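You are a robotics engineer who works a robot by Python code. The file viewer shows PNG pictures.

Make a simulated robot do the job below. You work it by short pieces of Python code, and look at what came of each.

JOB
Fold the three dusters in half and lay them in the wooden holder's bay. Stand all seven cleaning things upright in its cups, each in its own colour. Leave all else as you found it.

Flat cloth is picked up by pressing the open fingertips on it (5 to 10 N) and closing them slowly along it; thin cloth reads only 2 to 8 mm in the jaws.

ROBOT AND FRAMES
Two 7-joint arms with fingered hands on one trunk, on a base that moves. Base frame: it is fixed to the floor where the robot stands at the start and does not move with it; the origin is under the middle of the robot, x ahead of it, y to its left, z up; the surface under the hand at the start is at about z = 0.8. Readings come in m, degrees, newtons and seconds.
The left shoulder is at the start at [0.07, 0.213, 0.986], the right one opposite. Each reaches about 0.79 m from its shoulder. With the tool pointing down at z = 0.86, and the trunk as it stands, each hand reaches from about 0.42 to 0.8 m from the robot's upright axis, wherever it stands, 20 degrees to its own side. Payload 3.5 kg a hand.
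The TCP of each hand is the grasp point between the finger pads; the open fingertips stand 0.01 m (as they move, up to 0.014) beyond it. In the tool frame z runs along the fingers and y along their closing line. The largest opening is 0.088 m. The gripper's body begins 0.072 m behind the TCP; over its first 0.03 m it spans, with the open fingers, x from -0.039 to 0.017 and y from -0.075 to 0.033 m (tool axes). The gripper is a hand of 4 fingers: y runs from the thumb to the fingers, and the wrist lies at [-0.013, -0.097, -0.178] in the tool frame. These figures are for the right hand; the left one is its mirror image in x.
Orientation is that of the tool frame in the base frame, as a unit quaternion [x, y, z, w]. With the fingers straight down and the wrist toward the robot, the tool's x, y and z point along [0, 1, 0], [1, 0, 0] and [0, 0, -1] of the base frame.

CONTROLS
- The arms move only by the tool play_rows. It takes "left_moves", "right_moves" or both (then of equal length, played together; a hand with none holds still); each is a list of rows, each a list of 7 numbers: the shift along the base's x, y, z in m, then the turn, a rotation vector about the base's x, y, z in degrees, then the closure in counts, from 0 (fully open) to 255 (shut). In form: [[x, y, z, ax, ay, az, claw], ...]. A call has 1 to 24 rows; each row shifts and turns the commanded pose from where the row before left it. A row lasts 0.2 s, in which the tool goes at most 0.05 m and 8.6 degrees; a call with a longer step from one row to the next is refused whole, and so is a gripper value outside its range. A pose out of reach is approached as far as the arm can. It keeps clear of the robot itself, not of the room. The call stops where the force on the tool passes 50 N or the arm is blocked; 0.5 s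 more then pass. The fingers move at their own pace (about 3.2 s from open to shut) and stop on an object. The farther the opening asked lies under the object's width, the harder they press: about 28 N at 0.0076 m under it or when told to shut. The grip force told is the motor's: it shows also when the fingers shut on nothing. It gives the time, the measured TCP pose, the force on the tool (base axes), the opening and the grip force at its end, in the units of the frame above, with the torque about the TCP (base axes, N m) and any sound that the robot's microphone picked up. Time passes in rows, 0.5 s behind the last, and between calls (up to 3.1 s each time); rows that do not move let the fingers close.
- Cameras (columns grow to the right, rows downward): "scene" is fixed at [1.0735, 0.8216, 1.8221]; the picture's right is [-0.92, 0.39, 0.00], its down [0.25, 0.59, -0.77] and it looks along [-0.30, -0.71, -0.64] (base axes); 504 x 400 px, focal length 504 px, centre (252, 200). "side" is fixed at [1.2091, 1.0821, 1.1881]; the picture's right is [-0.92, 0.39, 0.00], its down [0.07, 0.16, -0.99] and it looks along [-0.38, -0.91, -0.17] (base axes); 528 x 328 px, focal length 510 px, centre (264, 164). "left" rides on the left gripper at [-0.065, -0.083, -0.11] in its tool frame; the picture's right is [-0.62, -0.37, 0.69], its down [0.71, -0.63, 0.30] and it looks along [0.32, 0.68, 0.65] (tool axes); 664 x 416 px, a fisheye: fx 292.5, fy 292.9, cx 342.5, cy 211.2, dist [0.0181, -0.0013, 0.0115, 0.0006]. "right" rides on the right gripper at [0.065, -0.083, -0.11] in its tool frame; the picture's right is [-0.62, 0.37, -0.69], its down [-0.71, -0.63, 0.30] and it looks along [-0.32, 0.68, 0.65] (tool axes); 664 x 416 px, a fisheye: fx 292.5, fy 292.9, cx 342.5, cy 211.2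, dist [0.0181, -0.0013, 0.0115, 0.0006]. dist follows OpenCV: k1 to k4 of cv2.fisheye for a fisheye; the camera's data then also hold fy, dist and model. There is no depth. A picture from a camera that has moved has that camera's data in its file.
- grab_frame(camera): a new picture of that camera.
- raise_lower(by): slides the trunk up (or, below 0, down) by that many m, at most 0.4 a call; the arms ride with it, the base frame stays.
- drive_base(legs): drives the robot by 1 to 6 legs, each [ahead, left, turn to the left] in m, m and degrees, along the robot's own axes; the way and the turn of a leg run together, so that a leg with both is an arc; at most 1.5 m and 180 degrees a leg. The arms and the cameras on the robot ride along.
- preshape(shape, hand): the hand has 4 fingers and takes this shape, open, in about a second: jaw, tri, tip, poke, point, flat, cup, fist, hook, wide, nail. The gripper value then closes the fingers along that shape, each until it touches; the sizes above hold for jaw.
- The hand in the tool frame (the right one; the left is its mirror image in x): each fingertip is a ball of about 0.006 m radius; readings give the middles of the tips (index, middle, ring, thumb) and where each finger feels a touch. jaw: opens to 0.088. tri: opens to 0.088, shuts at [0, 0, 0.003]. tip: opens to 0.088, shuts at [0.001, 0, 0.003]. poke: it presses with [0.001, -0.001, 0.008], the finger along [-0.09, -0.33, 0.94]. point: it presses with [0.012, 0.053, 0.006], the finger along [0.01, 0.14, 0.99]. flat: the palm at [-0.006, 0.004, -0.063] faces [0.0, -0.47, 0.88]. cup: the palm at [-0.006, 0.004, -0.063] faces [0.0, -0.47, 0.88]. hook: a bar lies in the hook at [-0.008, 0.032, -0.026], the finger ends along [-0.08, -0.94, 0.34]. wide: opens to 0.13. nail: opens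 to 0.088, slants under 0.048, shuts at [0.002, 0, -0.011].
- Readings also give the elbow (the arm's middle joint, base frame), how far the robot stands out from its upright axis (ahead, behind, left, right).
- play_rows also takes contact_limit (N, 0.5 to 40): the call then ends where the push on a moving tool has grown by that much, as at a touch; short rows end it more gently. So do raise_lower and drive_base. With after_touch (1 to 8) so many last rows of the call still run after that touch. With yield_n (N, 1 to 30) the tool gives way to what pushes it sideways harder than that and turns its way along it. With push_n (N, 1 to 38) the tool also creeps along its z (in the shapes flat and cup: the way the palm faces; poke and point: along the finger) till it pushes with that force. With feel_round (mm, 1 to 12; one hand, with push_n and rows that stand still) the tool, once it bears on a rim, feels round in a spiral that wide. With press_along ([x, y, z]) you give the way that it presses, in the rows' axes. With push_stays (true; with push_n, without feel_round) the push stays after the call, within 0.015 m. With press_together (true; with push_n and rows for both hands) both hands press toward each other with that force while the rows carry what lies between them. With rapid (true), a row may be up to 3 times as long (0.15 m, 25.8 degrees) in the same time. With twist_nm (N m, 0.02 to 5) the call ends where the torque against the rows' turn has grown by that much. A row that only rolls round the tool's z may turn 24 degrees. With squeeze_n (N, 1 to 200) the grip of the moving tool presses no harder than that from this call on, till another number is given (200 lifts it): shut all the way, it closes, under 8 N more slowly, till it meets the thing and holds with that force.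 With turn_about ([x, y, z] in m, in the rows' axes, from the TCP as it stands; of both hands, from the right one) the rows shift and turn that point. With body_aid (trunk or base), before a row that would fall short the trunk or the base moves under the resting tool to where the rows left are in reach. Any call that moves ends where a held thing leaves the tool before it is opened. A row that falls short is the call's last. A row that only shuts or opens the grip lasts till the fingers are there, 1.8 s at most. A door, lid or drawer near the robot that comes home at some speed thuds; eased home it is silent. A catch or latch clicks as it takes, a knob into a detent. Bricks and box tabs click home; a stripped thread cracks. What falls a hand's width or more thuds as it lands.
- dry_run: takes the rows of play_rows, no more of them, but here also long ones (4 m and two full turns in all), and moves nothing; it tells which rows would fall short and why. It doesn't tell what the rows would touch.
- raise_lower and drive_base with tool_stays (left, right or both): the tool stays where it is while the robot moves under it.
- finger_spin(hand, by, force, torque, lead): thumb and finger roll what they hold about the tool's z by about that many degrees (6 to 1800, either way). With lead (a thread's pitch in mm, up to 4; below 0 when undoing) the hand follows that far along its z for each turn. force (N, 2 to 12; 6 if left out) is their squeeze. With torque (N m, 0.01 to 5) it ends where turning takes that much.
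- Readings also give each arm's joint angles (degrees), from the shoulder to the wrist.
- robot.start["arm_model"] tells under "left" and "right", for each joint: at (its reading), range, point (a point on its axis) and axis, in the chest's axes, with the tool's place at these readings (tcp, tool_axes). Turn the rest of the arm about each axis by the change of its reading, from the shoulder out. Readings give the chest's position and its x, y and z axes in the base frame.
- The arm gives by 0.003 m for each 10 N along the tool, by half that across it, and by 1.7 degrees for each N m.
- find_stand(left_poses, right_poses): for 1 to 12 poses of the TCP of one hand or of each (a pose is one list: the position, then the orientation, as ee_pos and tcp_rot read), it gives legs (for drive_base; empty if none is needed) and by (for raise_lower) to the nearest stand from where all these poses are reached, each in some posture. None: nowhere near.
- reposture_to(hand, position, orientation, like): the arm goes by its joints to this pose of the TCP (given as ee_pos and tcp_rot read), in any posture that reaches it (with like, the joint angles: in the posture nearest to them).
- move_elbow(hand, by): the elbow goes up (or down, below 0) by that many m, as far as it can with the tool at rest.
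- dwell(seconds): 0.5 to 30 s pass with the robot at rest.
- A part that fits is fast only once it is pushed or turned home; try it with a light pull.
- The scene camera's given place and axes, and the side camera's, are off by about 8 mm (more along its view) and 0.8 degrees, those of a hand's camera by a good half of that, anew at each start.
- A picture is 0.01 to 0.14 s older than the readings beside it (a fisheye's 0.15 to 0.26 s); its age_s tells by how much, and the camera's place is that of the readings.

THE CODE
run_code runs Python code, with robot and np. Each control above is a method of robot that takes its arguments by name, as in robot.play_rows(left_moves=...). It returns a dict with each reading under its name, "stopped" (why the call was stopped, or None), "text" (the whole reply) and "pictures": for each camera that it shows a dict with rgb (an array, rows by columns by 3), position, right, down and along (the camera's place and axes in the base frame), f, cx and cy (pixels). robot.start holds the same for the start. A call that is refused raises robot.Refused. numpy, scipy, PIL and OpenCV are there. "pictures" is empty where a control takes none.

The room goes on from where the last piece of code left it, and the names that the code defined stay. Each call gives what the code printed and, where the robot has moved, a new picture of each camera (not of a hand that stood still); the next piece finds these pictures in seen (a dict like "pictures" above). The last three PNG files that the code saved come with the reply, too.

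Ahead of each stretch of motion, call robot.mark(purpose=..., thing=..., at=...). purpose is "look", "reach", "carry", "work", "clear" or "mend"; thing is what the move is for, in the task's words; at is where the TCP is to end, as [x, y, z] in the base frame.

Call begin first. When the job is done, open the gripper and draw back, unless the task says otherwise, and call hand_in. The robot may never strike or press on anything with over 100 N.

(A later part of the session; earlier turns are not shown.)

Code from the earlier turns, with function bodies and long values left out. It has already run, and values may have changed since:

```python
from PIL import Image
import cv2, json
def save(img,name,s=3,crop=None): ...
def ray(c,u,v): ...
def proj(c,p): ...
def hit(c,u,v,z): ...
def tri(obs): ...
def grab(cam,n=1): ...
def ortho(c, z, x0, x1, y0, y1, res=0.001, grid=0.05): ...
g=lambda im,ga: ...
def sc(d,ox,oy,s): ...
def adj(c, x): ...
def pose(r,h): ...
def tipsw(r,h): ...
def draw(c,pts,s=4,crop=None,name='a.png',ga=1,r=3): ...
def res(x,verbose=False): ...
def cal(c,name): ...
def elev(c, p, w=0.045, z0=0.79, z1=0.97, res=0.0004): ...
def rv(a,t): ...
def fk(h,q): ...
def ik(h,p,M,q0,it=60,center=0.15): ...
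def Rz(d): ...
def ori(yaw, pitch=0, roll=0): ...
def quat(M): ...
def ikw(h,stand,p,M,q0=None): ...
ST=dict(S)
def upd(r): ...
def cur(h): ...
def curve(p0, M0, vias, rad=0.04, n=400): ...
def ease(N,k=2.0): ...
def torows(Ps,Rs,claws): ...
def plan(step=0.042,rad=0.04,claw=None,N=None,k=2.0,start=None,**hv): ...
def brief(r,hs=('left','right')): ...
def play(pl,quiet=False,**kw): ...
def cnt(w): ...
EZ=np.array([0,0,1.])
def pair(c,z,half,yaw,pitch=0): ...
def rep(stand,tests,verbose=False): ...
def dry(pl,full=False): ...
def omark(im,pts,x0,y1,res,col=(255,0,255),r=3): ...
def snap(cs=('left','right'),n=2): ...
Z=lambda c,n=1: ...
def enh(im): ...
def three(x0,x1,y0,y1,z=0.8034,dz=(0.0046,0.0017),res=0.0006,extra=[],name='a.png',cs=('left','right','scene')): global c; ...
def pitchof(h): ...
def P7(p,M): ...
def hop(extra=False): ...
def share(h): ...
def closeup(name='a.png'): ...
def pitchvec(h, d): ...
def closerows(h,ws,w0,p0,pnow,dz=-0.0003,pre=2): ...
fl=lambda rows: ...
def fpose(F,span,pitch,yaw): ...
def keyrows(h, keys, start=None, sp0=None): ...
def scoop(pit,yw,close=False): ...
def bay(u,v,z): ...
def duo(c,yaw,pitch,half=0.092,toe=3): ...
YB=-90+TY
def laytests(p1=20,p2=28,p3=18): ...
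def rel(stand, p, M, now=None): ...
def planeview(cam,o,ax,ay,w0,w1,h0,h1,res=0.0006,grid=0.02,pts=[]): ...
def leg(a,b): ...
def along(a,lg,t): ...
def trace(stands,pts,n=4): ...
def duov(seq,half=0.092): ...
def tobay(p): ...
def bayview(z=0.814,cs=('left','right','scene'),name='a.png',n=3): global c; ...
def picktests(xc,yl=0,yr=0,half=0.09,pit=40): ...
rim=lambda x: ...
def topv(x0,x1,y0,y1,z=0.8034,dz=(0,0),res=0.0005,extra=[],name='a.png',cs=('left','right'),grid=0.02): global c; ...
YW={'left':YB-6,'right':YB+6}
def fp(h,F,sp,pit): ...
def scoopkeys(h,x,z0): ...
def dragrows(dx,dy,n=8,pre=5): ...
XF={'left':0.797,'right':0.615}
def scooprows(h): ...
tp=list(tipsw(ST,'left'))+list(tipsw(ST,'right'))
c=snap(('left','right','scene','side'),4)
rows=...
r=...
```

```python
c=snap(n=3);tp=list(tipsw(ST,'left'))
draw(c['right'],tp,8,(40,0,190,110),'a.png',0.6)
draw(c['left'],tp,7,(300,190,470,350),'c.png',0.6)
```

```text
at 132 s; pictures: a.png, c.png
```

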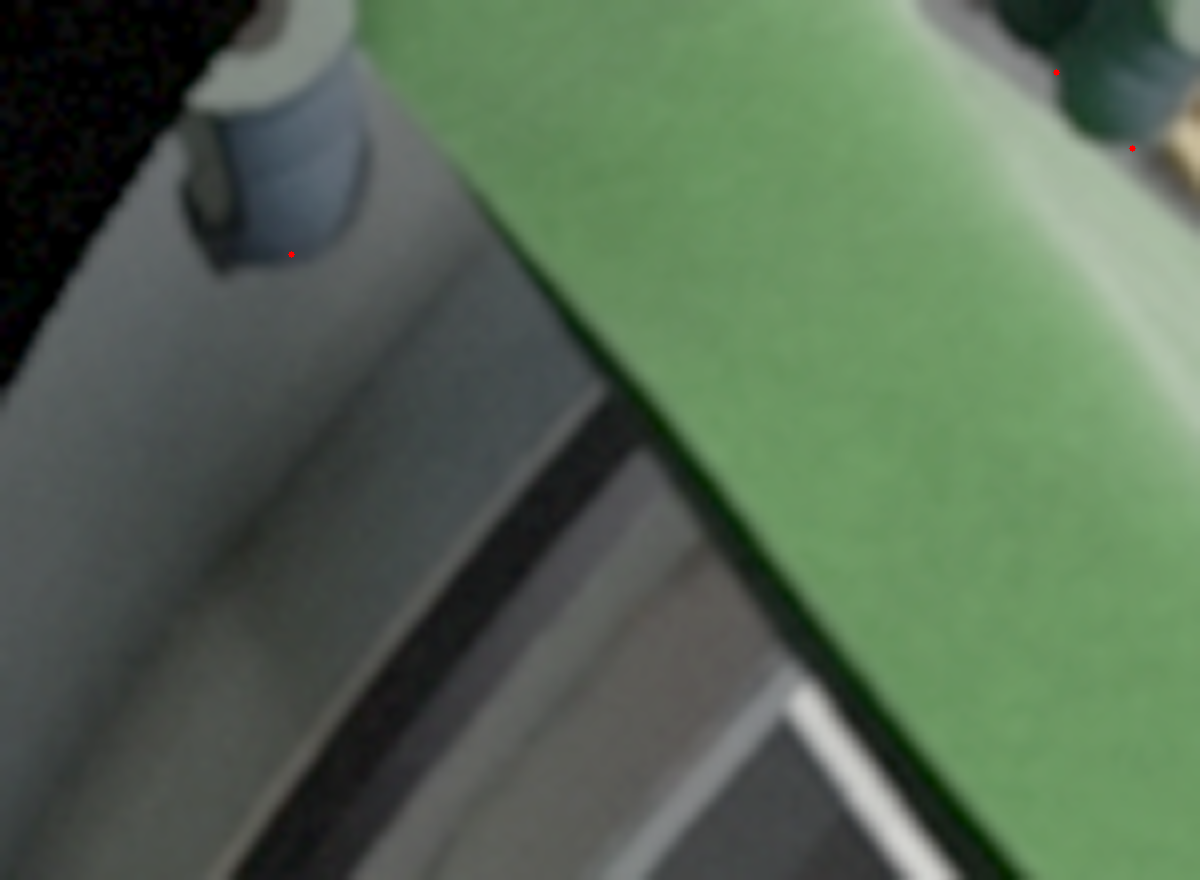

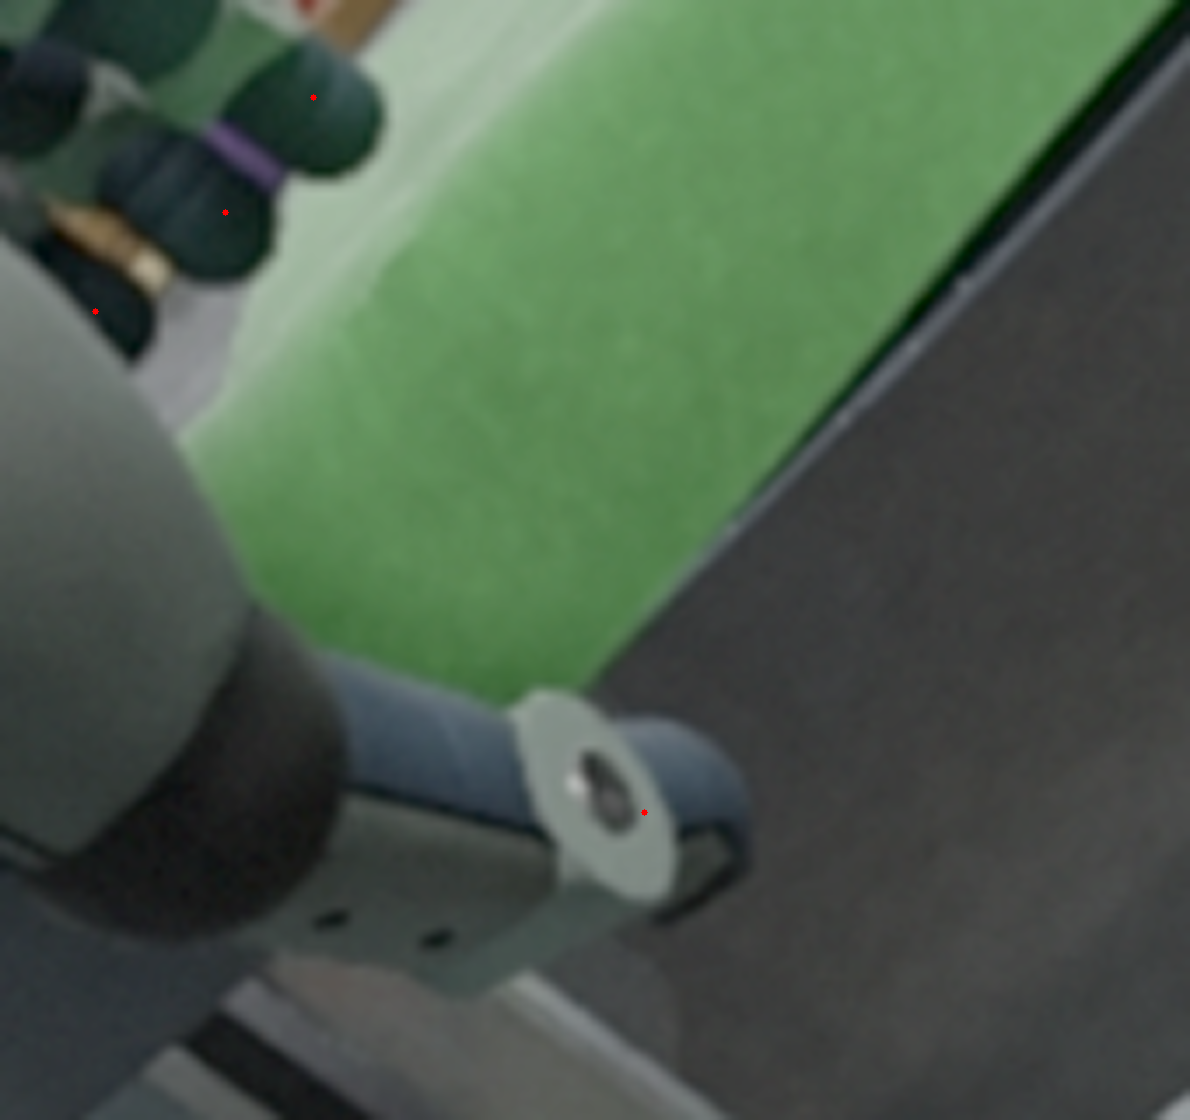

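```python
robot.mark(purpose='work',thing='pinch the green duster edge',at=[0.706,0.173,0.813])
pl={'left_moves':keyrows('left',[(3,[XF['left'],0.135,0.8138],0.055,40,YW['left']),(8,[XF['left'],0.1705,0.8155],0.012,40,YW['left'])],sp0=0.069)+Z(255,3),
    'right_moves':keyrows('right',[(11,[XF['right'],0.1625,0.813],0.012,40,YW['right'])],sp0=0.050)+Z(255,3)}
r=play(pl);print(tipsw(r,'left'),tipsw(r,'right'))
```

```text
t 135.8 stopped None base [0.6163, 0.6839, -79.8] chest z 1.1581
left [0.7974, 0.1765, 0.8136] F [-0.6, 0.5, -0.7] T [-0.12, 0.02, 0.05] w 0.0 gf 13.7 q [71.7, 28.6, 38.8, 102.2, -72.6, 53.3, -117.6]
right [0.6132, 0.169, 0.8109] F [-0.2, 0.1, 0.2] T [0.02, 0.0, 0.01] w 0.007 gf 13.6 q [76.4, 16.0, 56.6, 105.4, 70.8, 99.5, 13.5]
  left_mean force : [-0.52, 0.5, -0.82]
  right_mean force : [-0.18, 0.05, 0.19]
  left joints allow a turn about the tool's z of : [170.0, -20.0]
  right joints allow a turn about the tool's z of : [70.0, -30.0]
  stops so far : 1
[[0.7914 0.1734 0.8123]
 [0.8071 0.1748 0.8107]
 [0.8206 0.1756 0.8133]
 [0.7969 0.1794 0.8071]] [[0.6195 0.1612 0.8144]
 [0.6056 0.1605 0.8145]
 [0.5907 0.1616 0.8125]
 [0.6142 0.1702 0.8117]]
at 136 s; pictures: scene, right, left, side
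```

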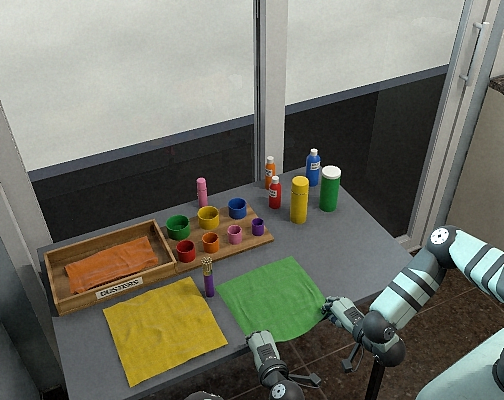

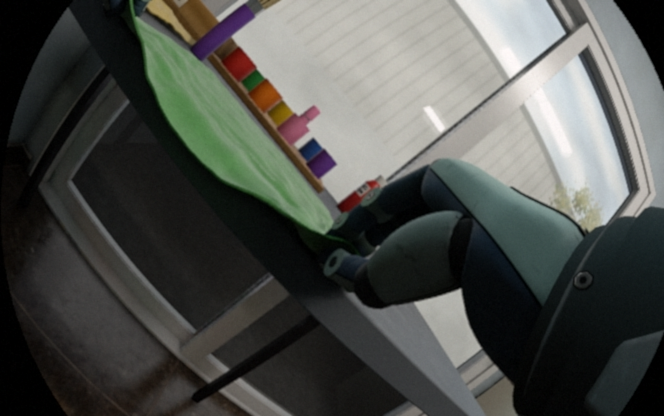

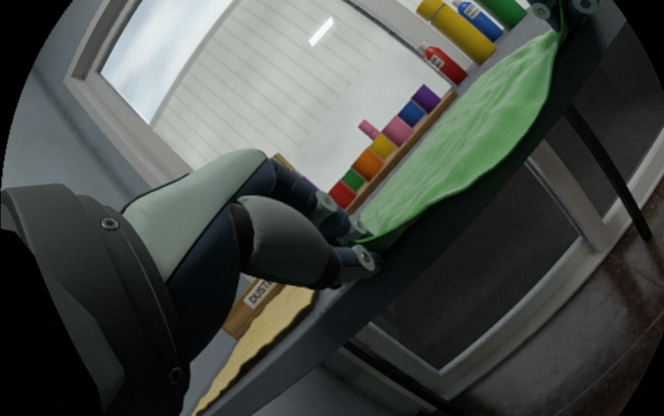

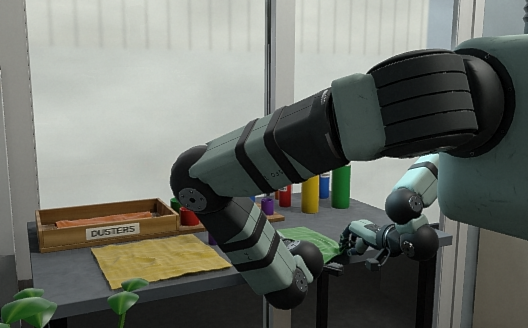

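```python
c=snap();closeup()
```

```text
at 136 s; pictures: a.png
```

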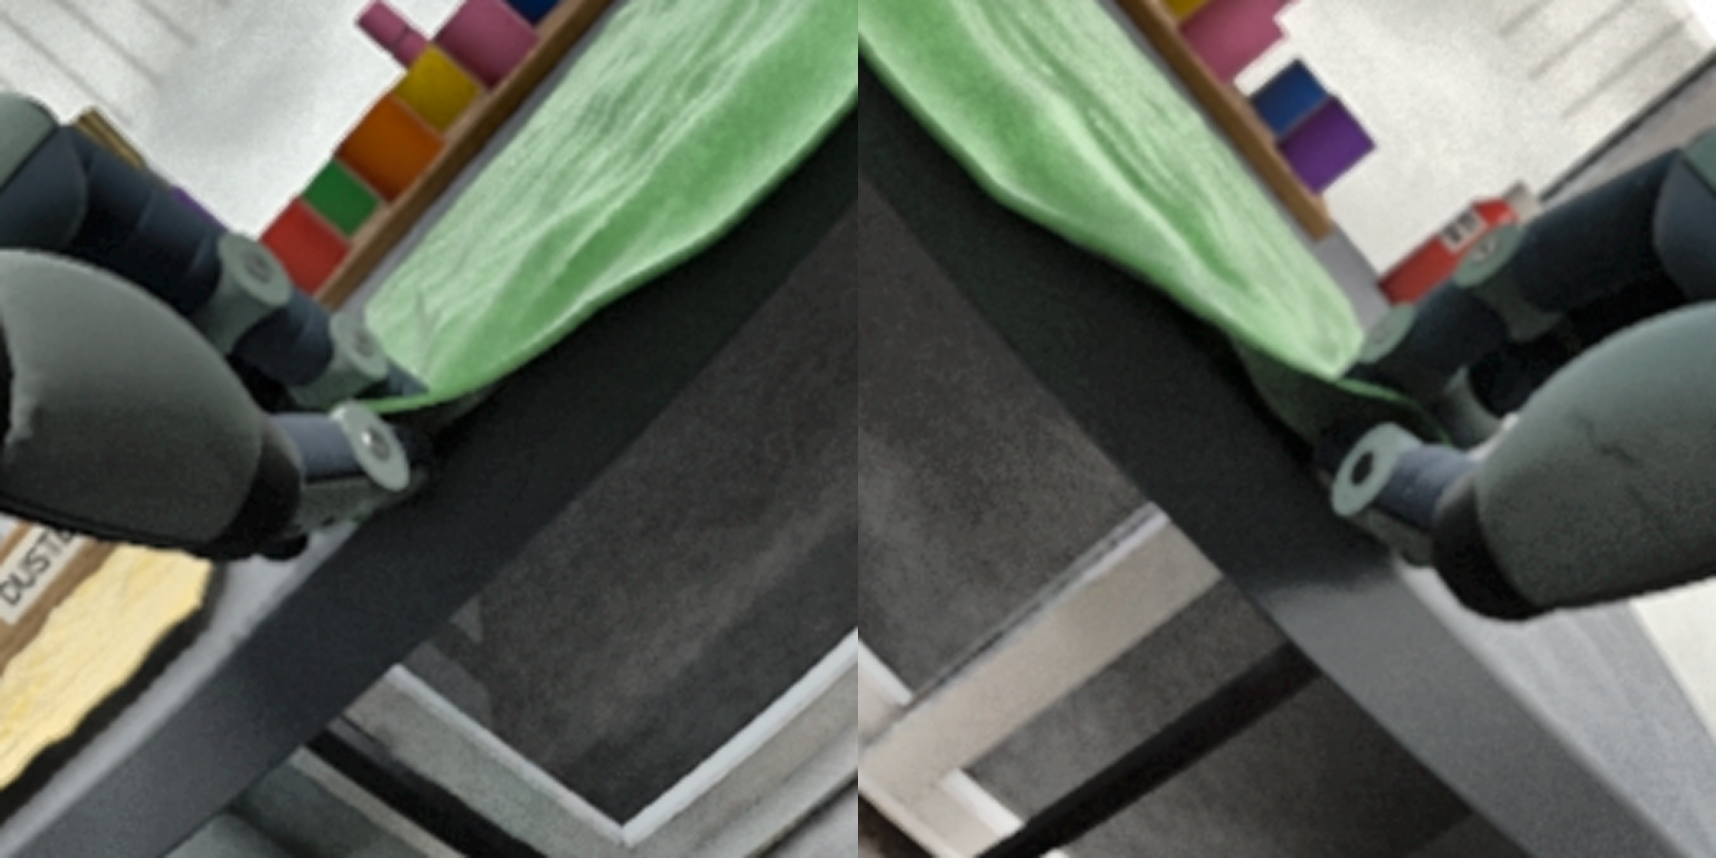

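```python
SB=(0.785,0.395,-62.0)
a,b=cur('left')[0],cur('right')[0];half=np.linalg.norm(a-b)/2;print(half)
def liftplan(vy,vz,vp,v=0.125):
    tg={h:rel(SB,*q) for h,q in duo(bay(0,v,1.083),YB,20,0.0915,4).items()}
    m=(a+b)/2
    w0=duo([m[0]-0.002,m[1]-0.003,0.86],YB,34,0.092,6);w1=duo([m[0]-0.006,vy,vz],YB,vp,0.0918,5)
    return plan(**{h:[w0[h],w1[h],tg[h]] for h in tg},step=0.03,rad=0.04),tg
for o in [(0.12,0.98,15),(0.10,0.98,15),(0.10,0.98,22)]:
    pl,tg=liftplan(*o);r=dry(pl)
    if 'every row' in r['text']: break
print({h:v[0] for h,v in tg.items()})
if 'every row' in r['text']:
    robot.mark(purpose='carry',thing='green duster',at=list((tg['left'][0]+tg['right'][0])/2))
    r=play(pl);print(r['left_elbow'],r['right_elbow'],r['stands out'])
```

```text
0.09218619744842502
right hand would fall short: row 10, 11, 12 (row 10: joint 6 at its end (1 is at the shoulder); short by 0.014 m and 2.0 degrees; another posture of the arm reaches the last pose; with body_aid the robot looks for a place from which the rows are in reach)
every row is in reach
{'left': array([0.8236, 0.1282, 1.083 ]), 'right': array([0.6468, 0.1755, 1.083 ])}
t 140.1 stopped None base [0.6163, 0.6839, -79.8] chest z 1.1579
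left [0.8235, 0.1282, 1.0822] F [-0.3, 0.1, -0.7] T [-0.06, 0.05, 0.03] w 0.0 gf 13.8 q [100.5, 46.9, 99.4, 106.6, 54.6, 17.8, -62.7]
right [0.6464, 0.1749, 1.0837] F [0.1, 0.4, 0.0] T [-0.01, 0.01, -0.01] w 0.0056 gf 14.3 q [139.8, -0.9, 63.1, 112.3, 83.3, 7.9, 36.6]
  left joints allow a turn about the tool's z of : [200.0, -130.0]
  right joints allow a turn about the tool's z of : [20.0, -200.0]
  stops so far : 1
[1.0691, 0.469, 1.2029] [0.483, 0.385, 1.375] [0.61, 0.26, 0.48, 0.28]
at 140 s; pictures: scene, right, left, side
```

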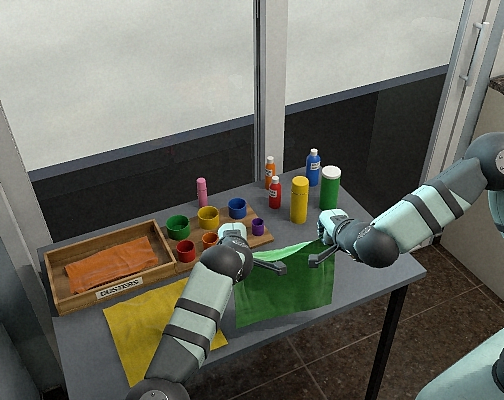

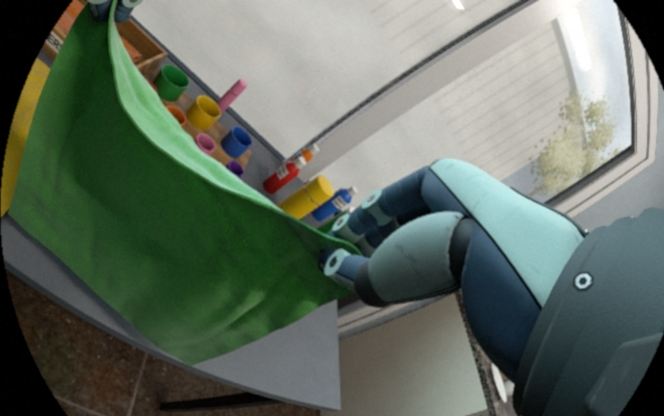

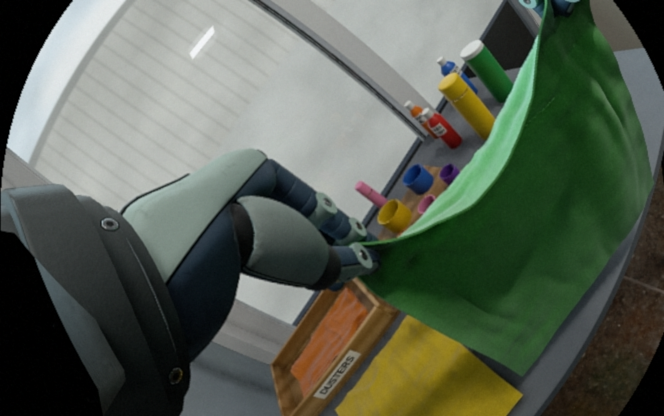

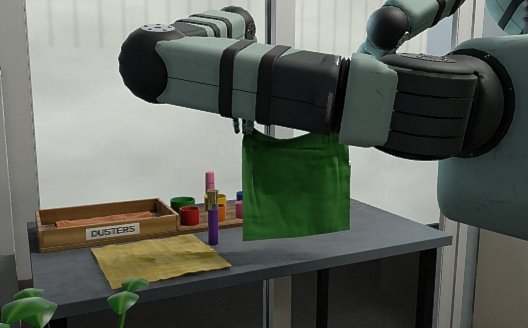

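```python
c=snap(('left','right','scene','side'),2)
a,b=cur('left')[0],cur('right')[0];mid=(a+b)/2;lt=(a-b)/np.linalg.norm(a-b);fw=np.cross(lt,EZ)
for o in ([(c['scene'],237,327),(c['side'],243,241),(c['left'],519,375)],[(c['scene'],334,303),(c['side'],350,230),(c['right'],191,364)]):
    p,e=tri(o);print(np.array([(p-mid)@lt,(p-mid)@fw,p[2]-mid[2]]),e)
legs=trace([(0.63,0.58,-52),(0.70,0.45,-52),SB],[ST['left_elbow'],mid+lt*0.12,mid-lt*0.12],3)
```

```text
[ 0.1065 -0.0254 -0.2241] [array([-1.5,  0.2]), array([-1.1, -0.9]), array([ 5.4, -2.7])]
[-0.1302  0.006  -0.2223] [array([-2.5,  0.3]), array([-0.1,  0.2]), array([4.7, 4. ])]
[  0.62   0.65 -70.53] cab 0.37 ped 0.54 leg 0.59 [1.1  0.51] [0.94 0.13] [0.7  0.15]
[  0.62   0.61 -61.27] cab 0.37 ped 0.52 leg 0.56 [1.12 0.55] [1.02 0.15] [0.78 0.14]
[  0.63   0.58 -52.  ] cab 0.37 ped 0.50 leg 0.53 [1.13 0.6 ] [1.1  0.19] [0.87 0.14]
[  0.65   0.54 -52.  ] cab 0.37 ped 0.47 leg 0.51 [1.15 0.56] [1.12 0.15] [0.89 0.09]
[  0.68   0.49 -52.  ] cab 0.37 ped 0.44 leg 0.49 [1.18 0.51] [1.15 0.1 ] [0.91 0.05]
[  0.7    0.45 -52.  ] cab 0.38 ped 0.41 leg 0.47 [1.2  0.47] [1.17 0.06] [0.94 0.01]
[  0.73   0.43 -55.33] cab 0.37 ped 0.38 leg 0.48 [1.23 0.43] [1.18 0.02] [ 0.94 -0.02]
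[  0.76   0.41 -58.67] cab 0.36 ped 0.35 leg 0.50 [1.26 0.38] [ 1.18 -0.03] [ 0.94 -0.05]
[  0.78   0.4  -62.  ] cab 0.36 ped 0.33 leg 0.51 [1.28 0.33] [ 1.18 -0.07] [ 0.94 -0.08]
at 141 s; pictures: none, as the robot has not moved
```

```python
robot.mark(purpose='carry',thing='green duster to the bay',at=list(bay(0,0.125,1.083)))
r=upd(robot.drive_base(legs=legs));brief(r);print(r['left_elbow'])
```

```text
t 144.9 stopped None base [0.7801, 0.3904, -62.6] chest z 1.1578
left [1.1455, -0.0753, 1.0826] F [-0.4, 0.0, -0.7] T [-0.08, 0.0, 0.04] w 0.0 gf 13.8 q [100.6, 46.9, 99.4, 106.6, 54.8, 17.6, -62.6]
right [0.9627, -0.0836, 1.0835] F [-0.3, 0.0, -0.2] T [-0.01, -0.03, 0.03] w 0.0052 gf 13.5 q [139.8, -1.0, 63.2, 112.5, 83.4, 7.8, 36.8]
  stops so far : 1
[1.2779, 0.323, 1.203]
at 145 s; pictures: scene, right, left, side
```

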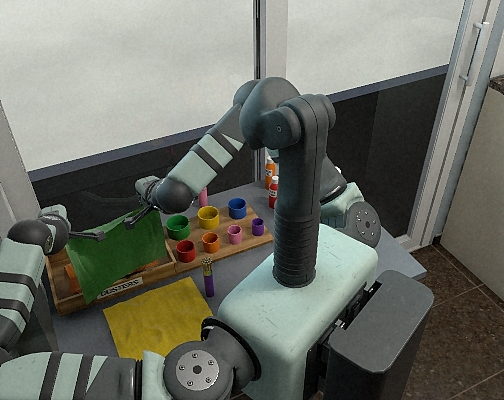

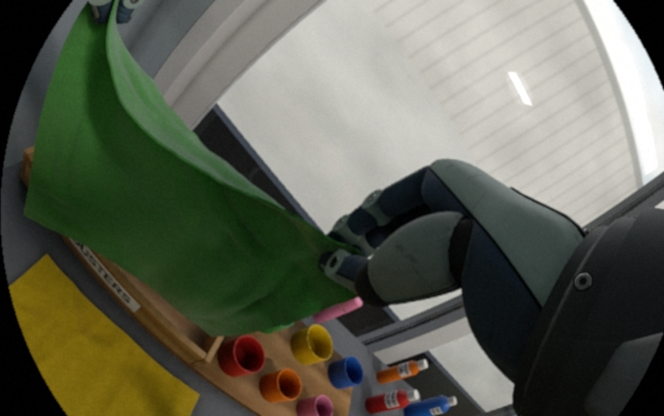

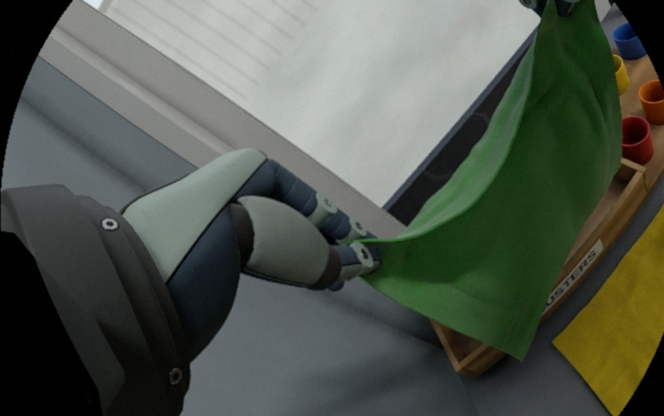

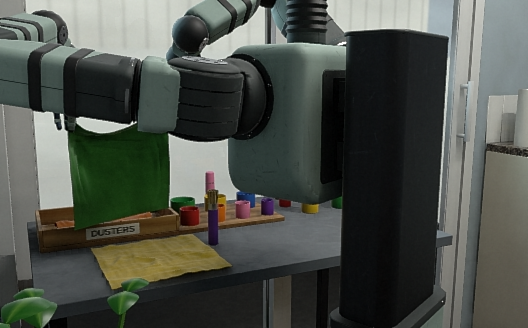

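```python
c=snap(('left','right','scene','side'),3)
save(c['scene']['rgb'],'a.png',7,(20,170,220,340));save(c['side']['rgb'],'b.png',7,(20,100,220,270))
print(tobay(cur('left')[0]),tobay(cur('right')[0]))
```

```text
[0.0846 0.1208 1.0826] [-0.0984  0.1214  1.0835]
at 148 s; pictures: a.png, b.png
```

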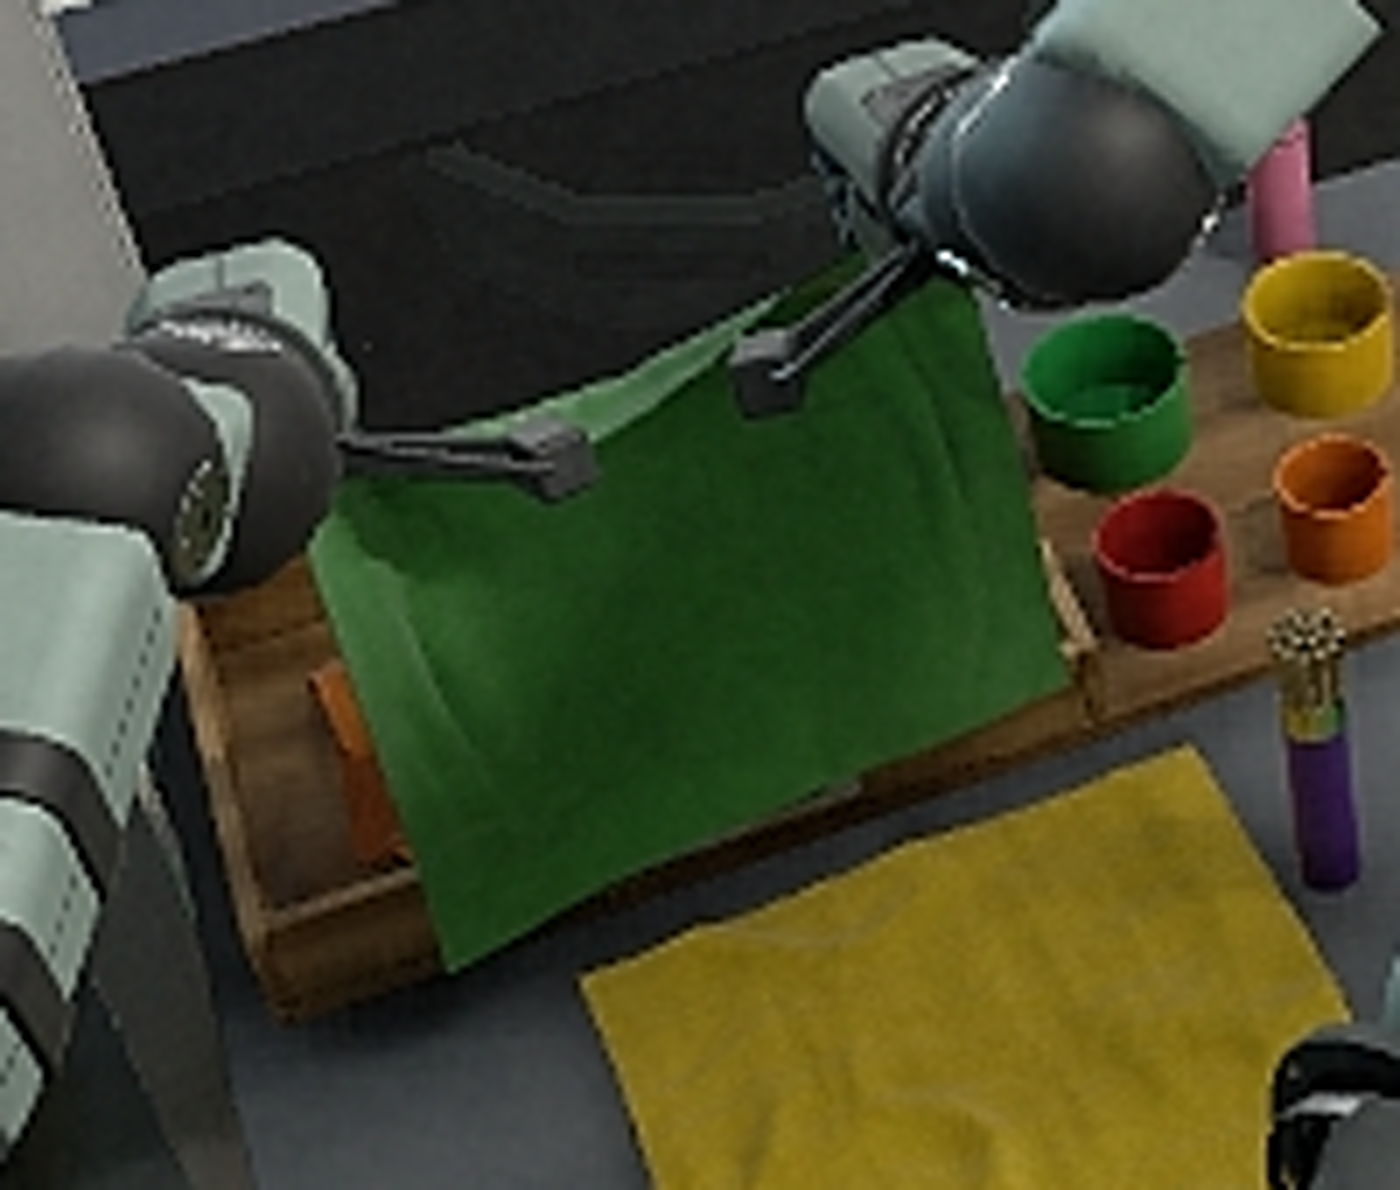

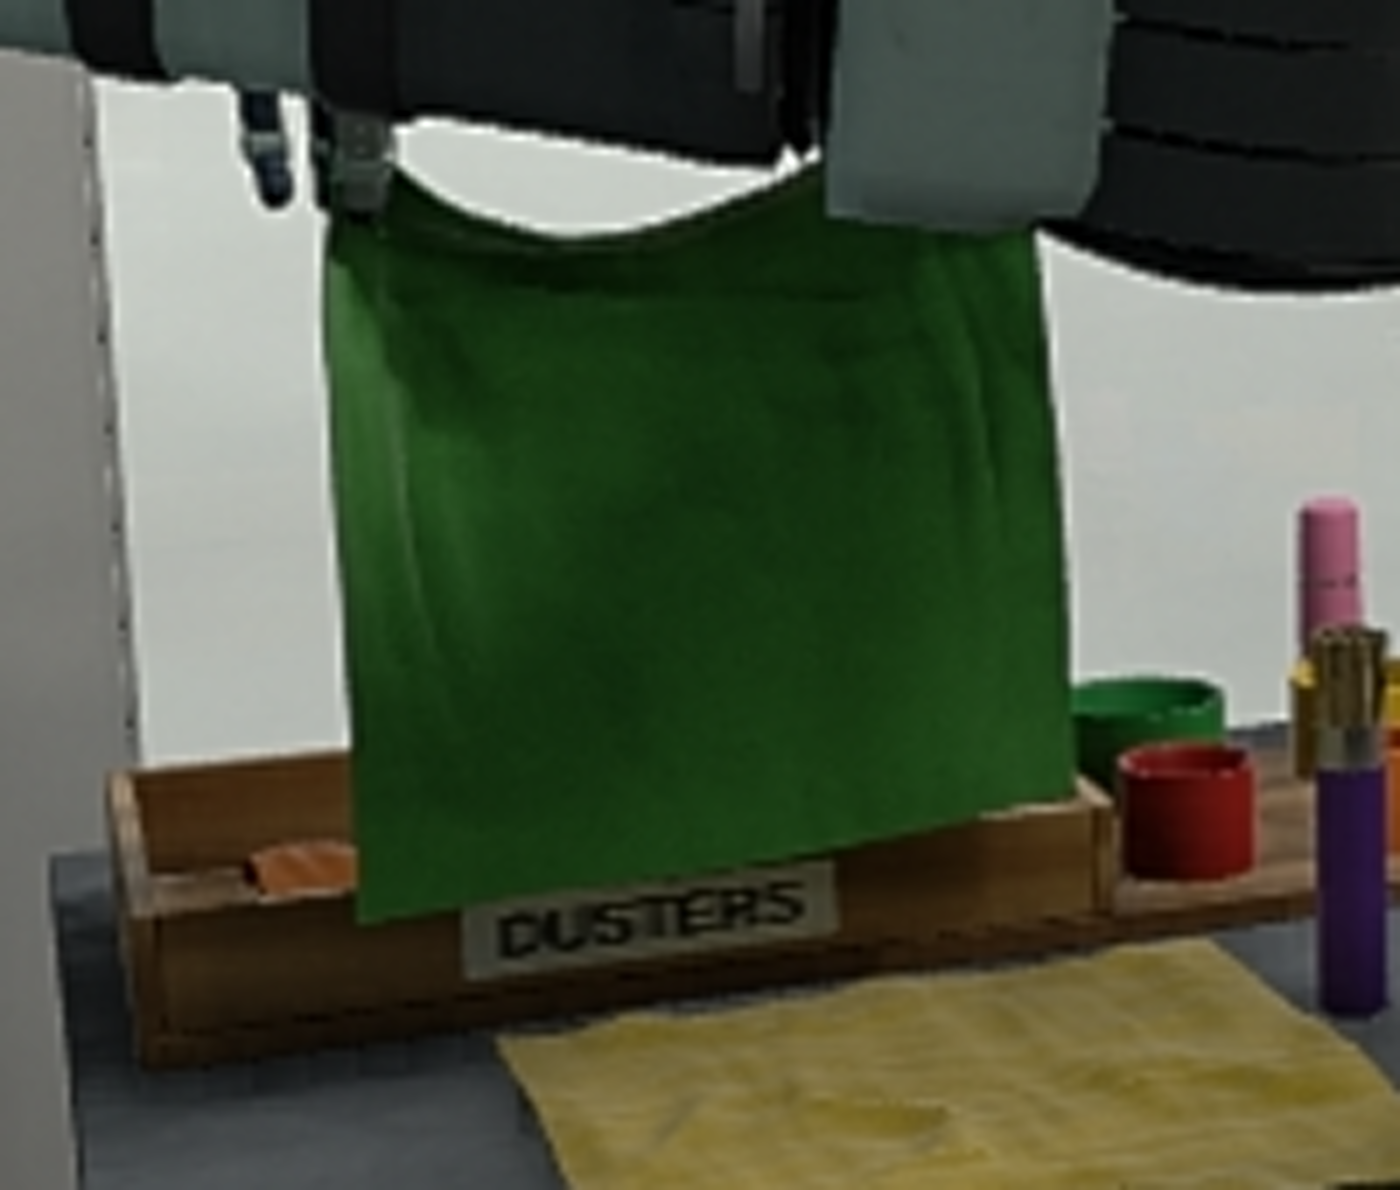

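```python
for o in ([(c['scene'],20+450/7,170+974/7),(c['side'],20+358/7,100+924/7)],[(c['scene'],20+1072/7,170+682/7),(c['side'],20+1077/7,100+797/7)]):
    p,e=tri(o);print(tobay(p),e)
c2=snap(('scene','side'),2)
Image.fromarray(np.hstack([cv2.resize(q['scene']['rgb'][200:320,50:200],None,fx=5,fy=5,interpolation=cv2.INTER_CUBIC) for q in (c,c2)])).save('a.png')
```

```text
[0.0963 0.1476 0.8557] [array([ 0., -0.]), array([-0.1, -0. ])]
[-0.138   0.1196  0.8614] [array([-0.5,  0. ]), array([0.5, 0. ])]
at 149 s; pictures: a.png
```

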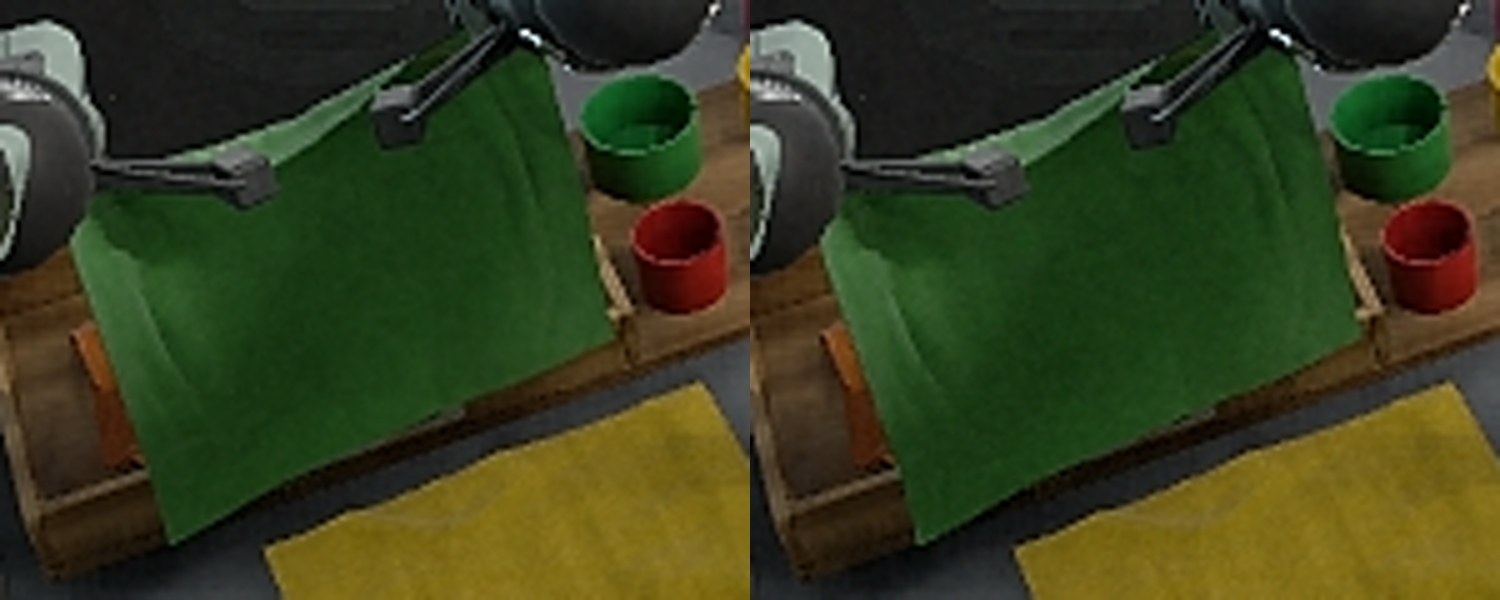

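```python
def duov2(seq,half,dzl=0,toe=4):
    d=[duo(bay(*s[:3]),YB,s[3],half,toe) for s in seq]
    return {'left':[(q['left'][0]+[0,0,dzl],q['left'][1]) for q in d],'right':[q['right'] for q in d]}
U=0.009
robot.mark(purpose='work',thing='fold the green duster into the bay: lay the lower half',at=list(bay(U,-0.072,0.921)))
pl=plan(**duov2([(U,0.085,1.081,20),(U,0.057,1.074,20),(U,0.054,1.038,20),(U,0.025,1.029,21),(U,-0.006,1.009,22),(U,-0.046,0.966,24),(U,-0.072,0.921,25)],0.0925,0.004),rad=0.01,step=0.016)
print(len(pl['left_moves']));r=dry(pl) if len(pl['left_moves'])<=24 else None
if r and 'every row' in r['text']: r=play(pl)
```

```text
20
every row is in reach
t 154.1 stopped None base [0.7802, 0.3905, -62.6] chest z 1.1584
left [1.1713, -0.2676, 0.9245] F [-0.3, 0.2, -0.7] T [-0.09, 0.03, 0.03] w 0.0 gf 13.7 q [82.3, 12.0, 86.1, 41.1, 18.3, 1.1, -90.4]
right [0.9871, -0.2763, 0.921] F [-0.3, 0.1, 0.4] T [0.06, -0.01, 0.03] w 0.0052 gf 14.0 q [110.9, -5.9, 30.1, 73.9, 49.4, 25.0, 16.3]
  left joints allow a turn about the tool's z of : [20.0, -70.0]
  right joints allow a turn about the tool's z of : [40.0, -130.0]
  stops so far : 1
at 154 s; pictures: scene, right, left, side
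```

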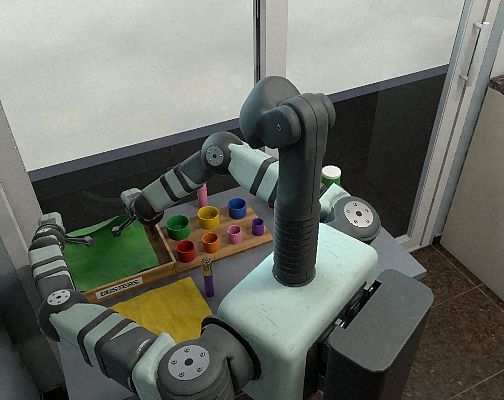

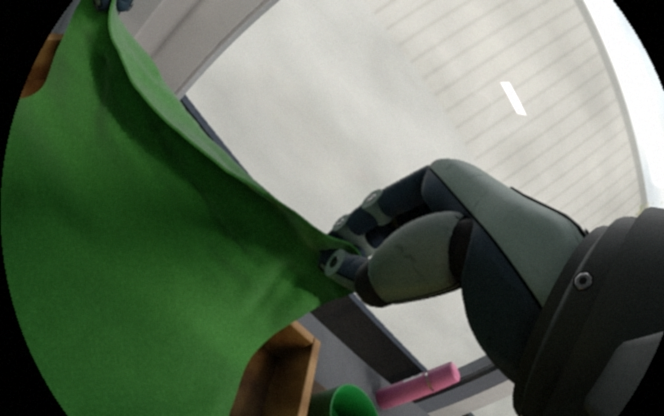

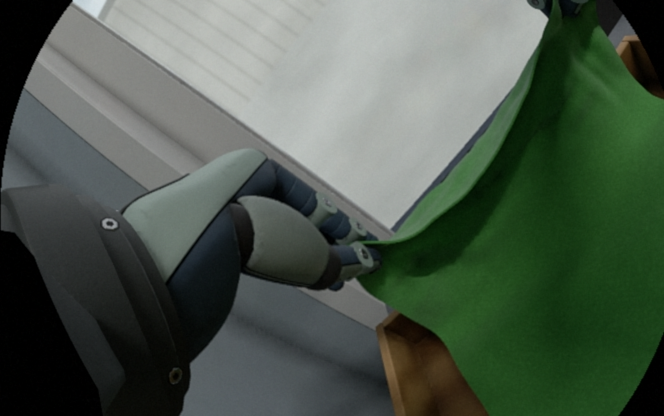

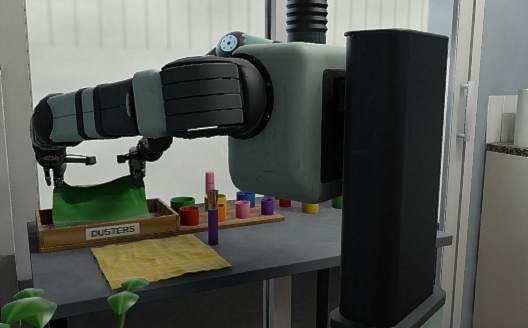

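```python
bayview(0.82)
save(c['scene']['rgb'],'b.png',7,(20,180,220,330))
```

```text
at 154 s; pictures: a.png, b.png
```

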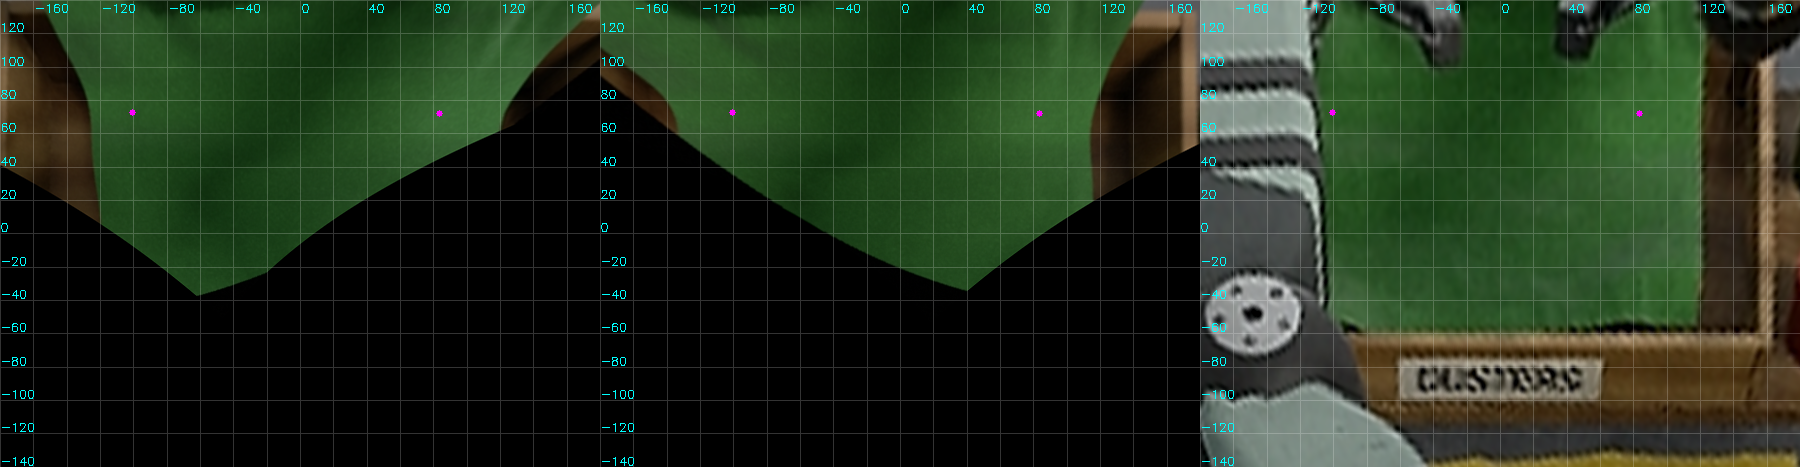

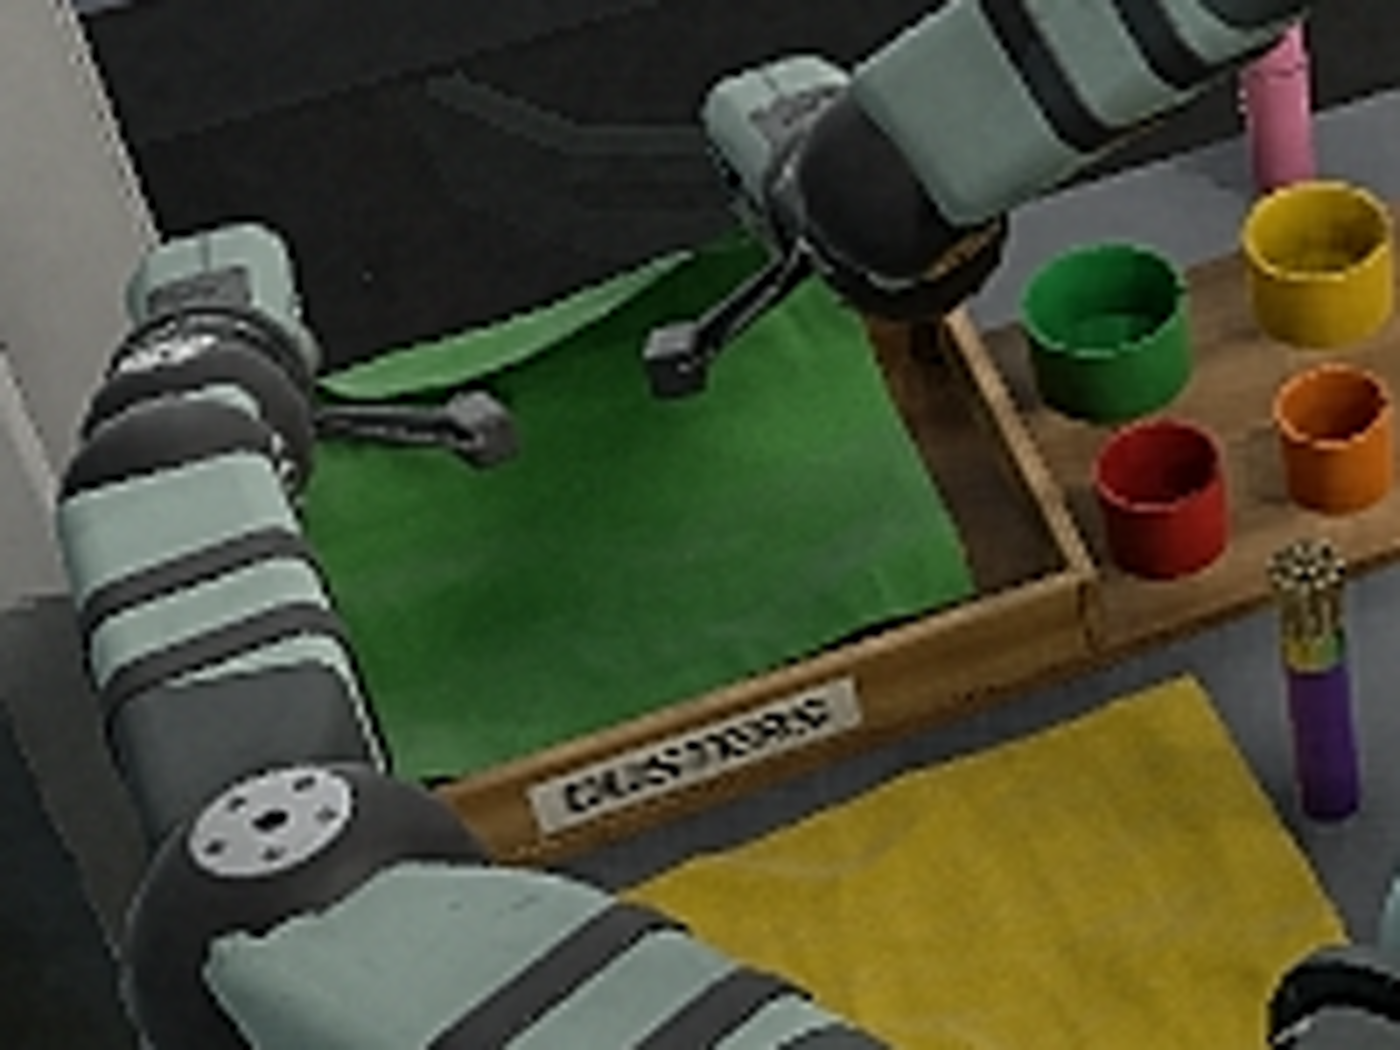

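```python
U=0.007
robot.mark(purpose='work',thing='fold the green duster: upper half back over the lower',at=list(bay(U,0.037,0.844)))
pl=plan(**duov2([(U,-0.054,0.913,25),(U,-0.02,0.902,25),(U,0.013,0.878,25),(U,0.037,0.844,25)],0.094,0.001),rad=0.015,step=0.016)
r=dry(pl)
if 'every row' in r['text']: r=play(pl)
```

```text
every row is in reach
t 157.5 stopped None base [0.7802, 0.3905, -62.6] chest z 1.1581
left [1.167, -0.1577, 0.8454] F [-0.7, -0.1, -0.8] T [-0.08, 0.01, 0.06] w 0.0 gf 13.9 q [71.3, 34.6, 85.4, 78.2, 7.7, 17.9, -94.6]
right [0.9785, -0.167, 0.8441] F [-0.6, -0.1, 0.1] T [0.05, -0.04, 0.06] w 0.0052 gf 13.7 q [102.9, -13.9, 33.8, 87.0, 68.2, 36.3, 41.1]
  left joints allow a turn about the tool's z of : [80.0, -130.0]
  right joints allow a turn about the tool's z of : [40.0, -270.0]
  stops so far : 1
at 158 s; pictures: scene, right, left, side
```

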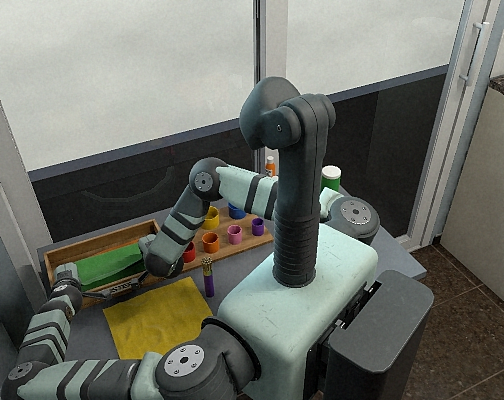

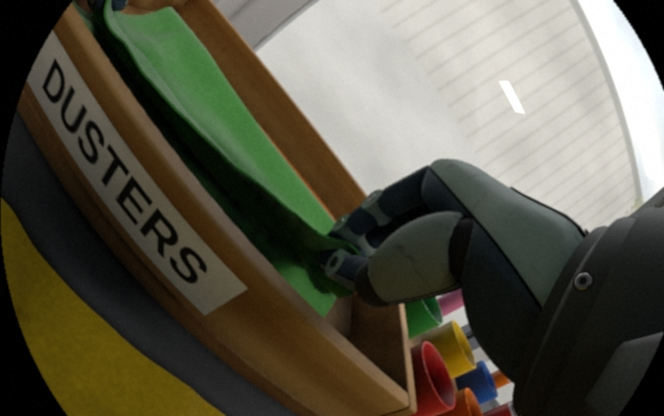

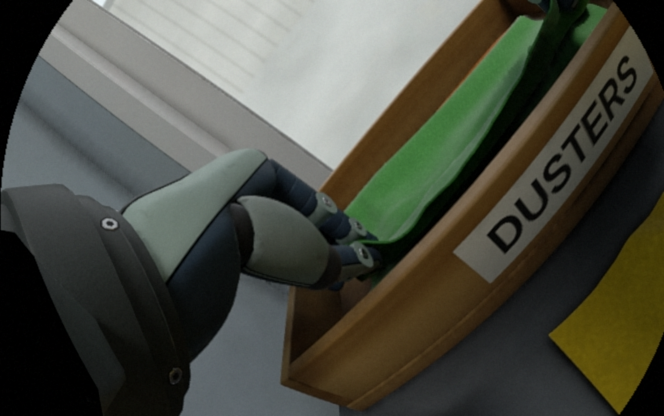

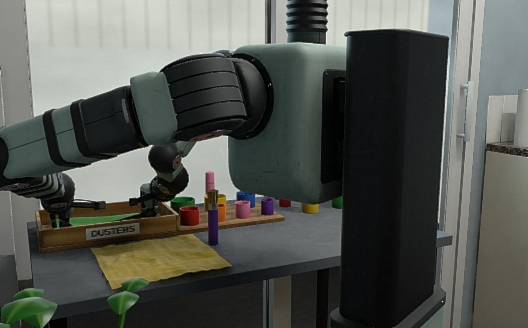

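```python
bayview(0.823)
save(c['scene']['rgb'],'b.png',7,(20,180,220,330))
```

```text
at 158 s; pictures: a.png, b.png
```

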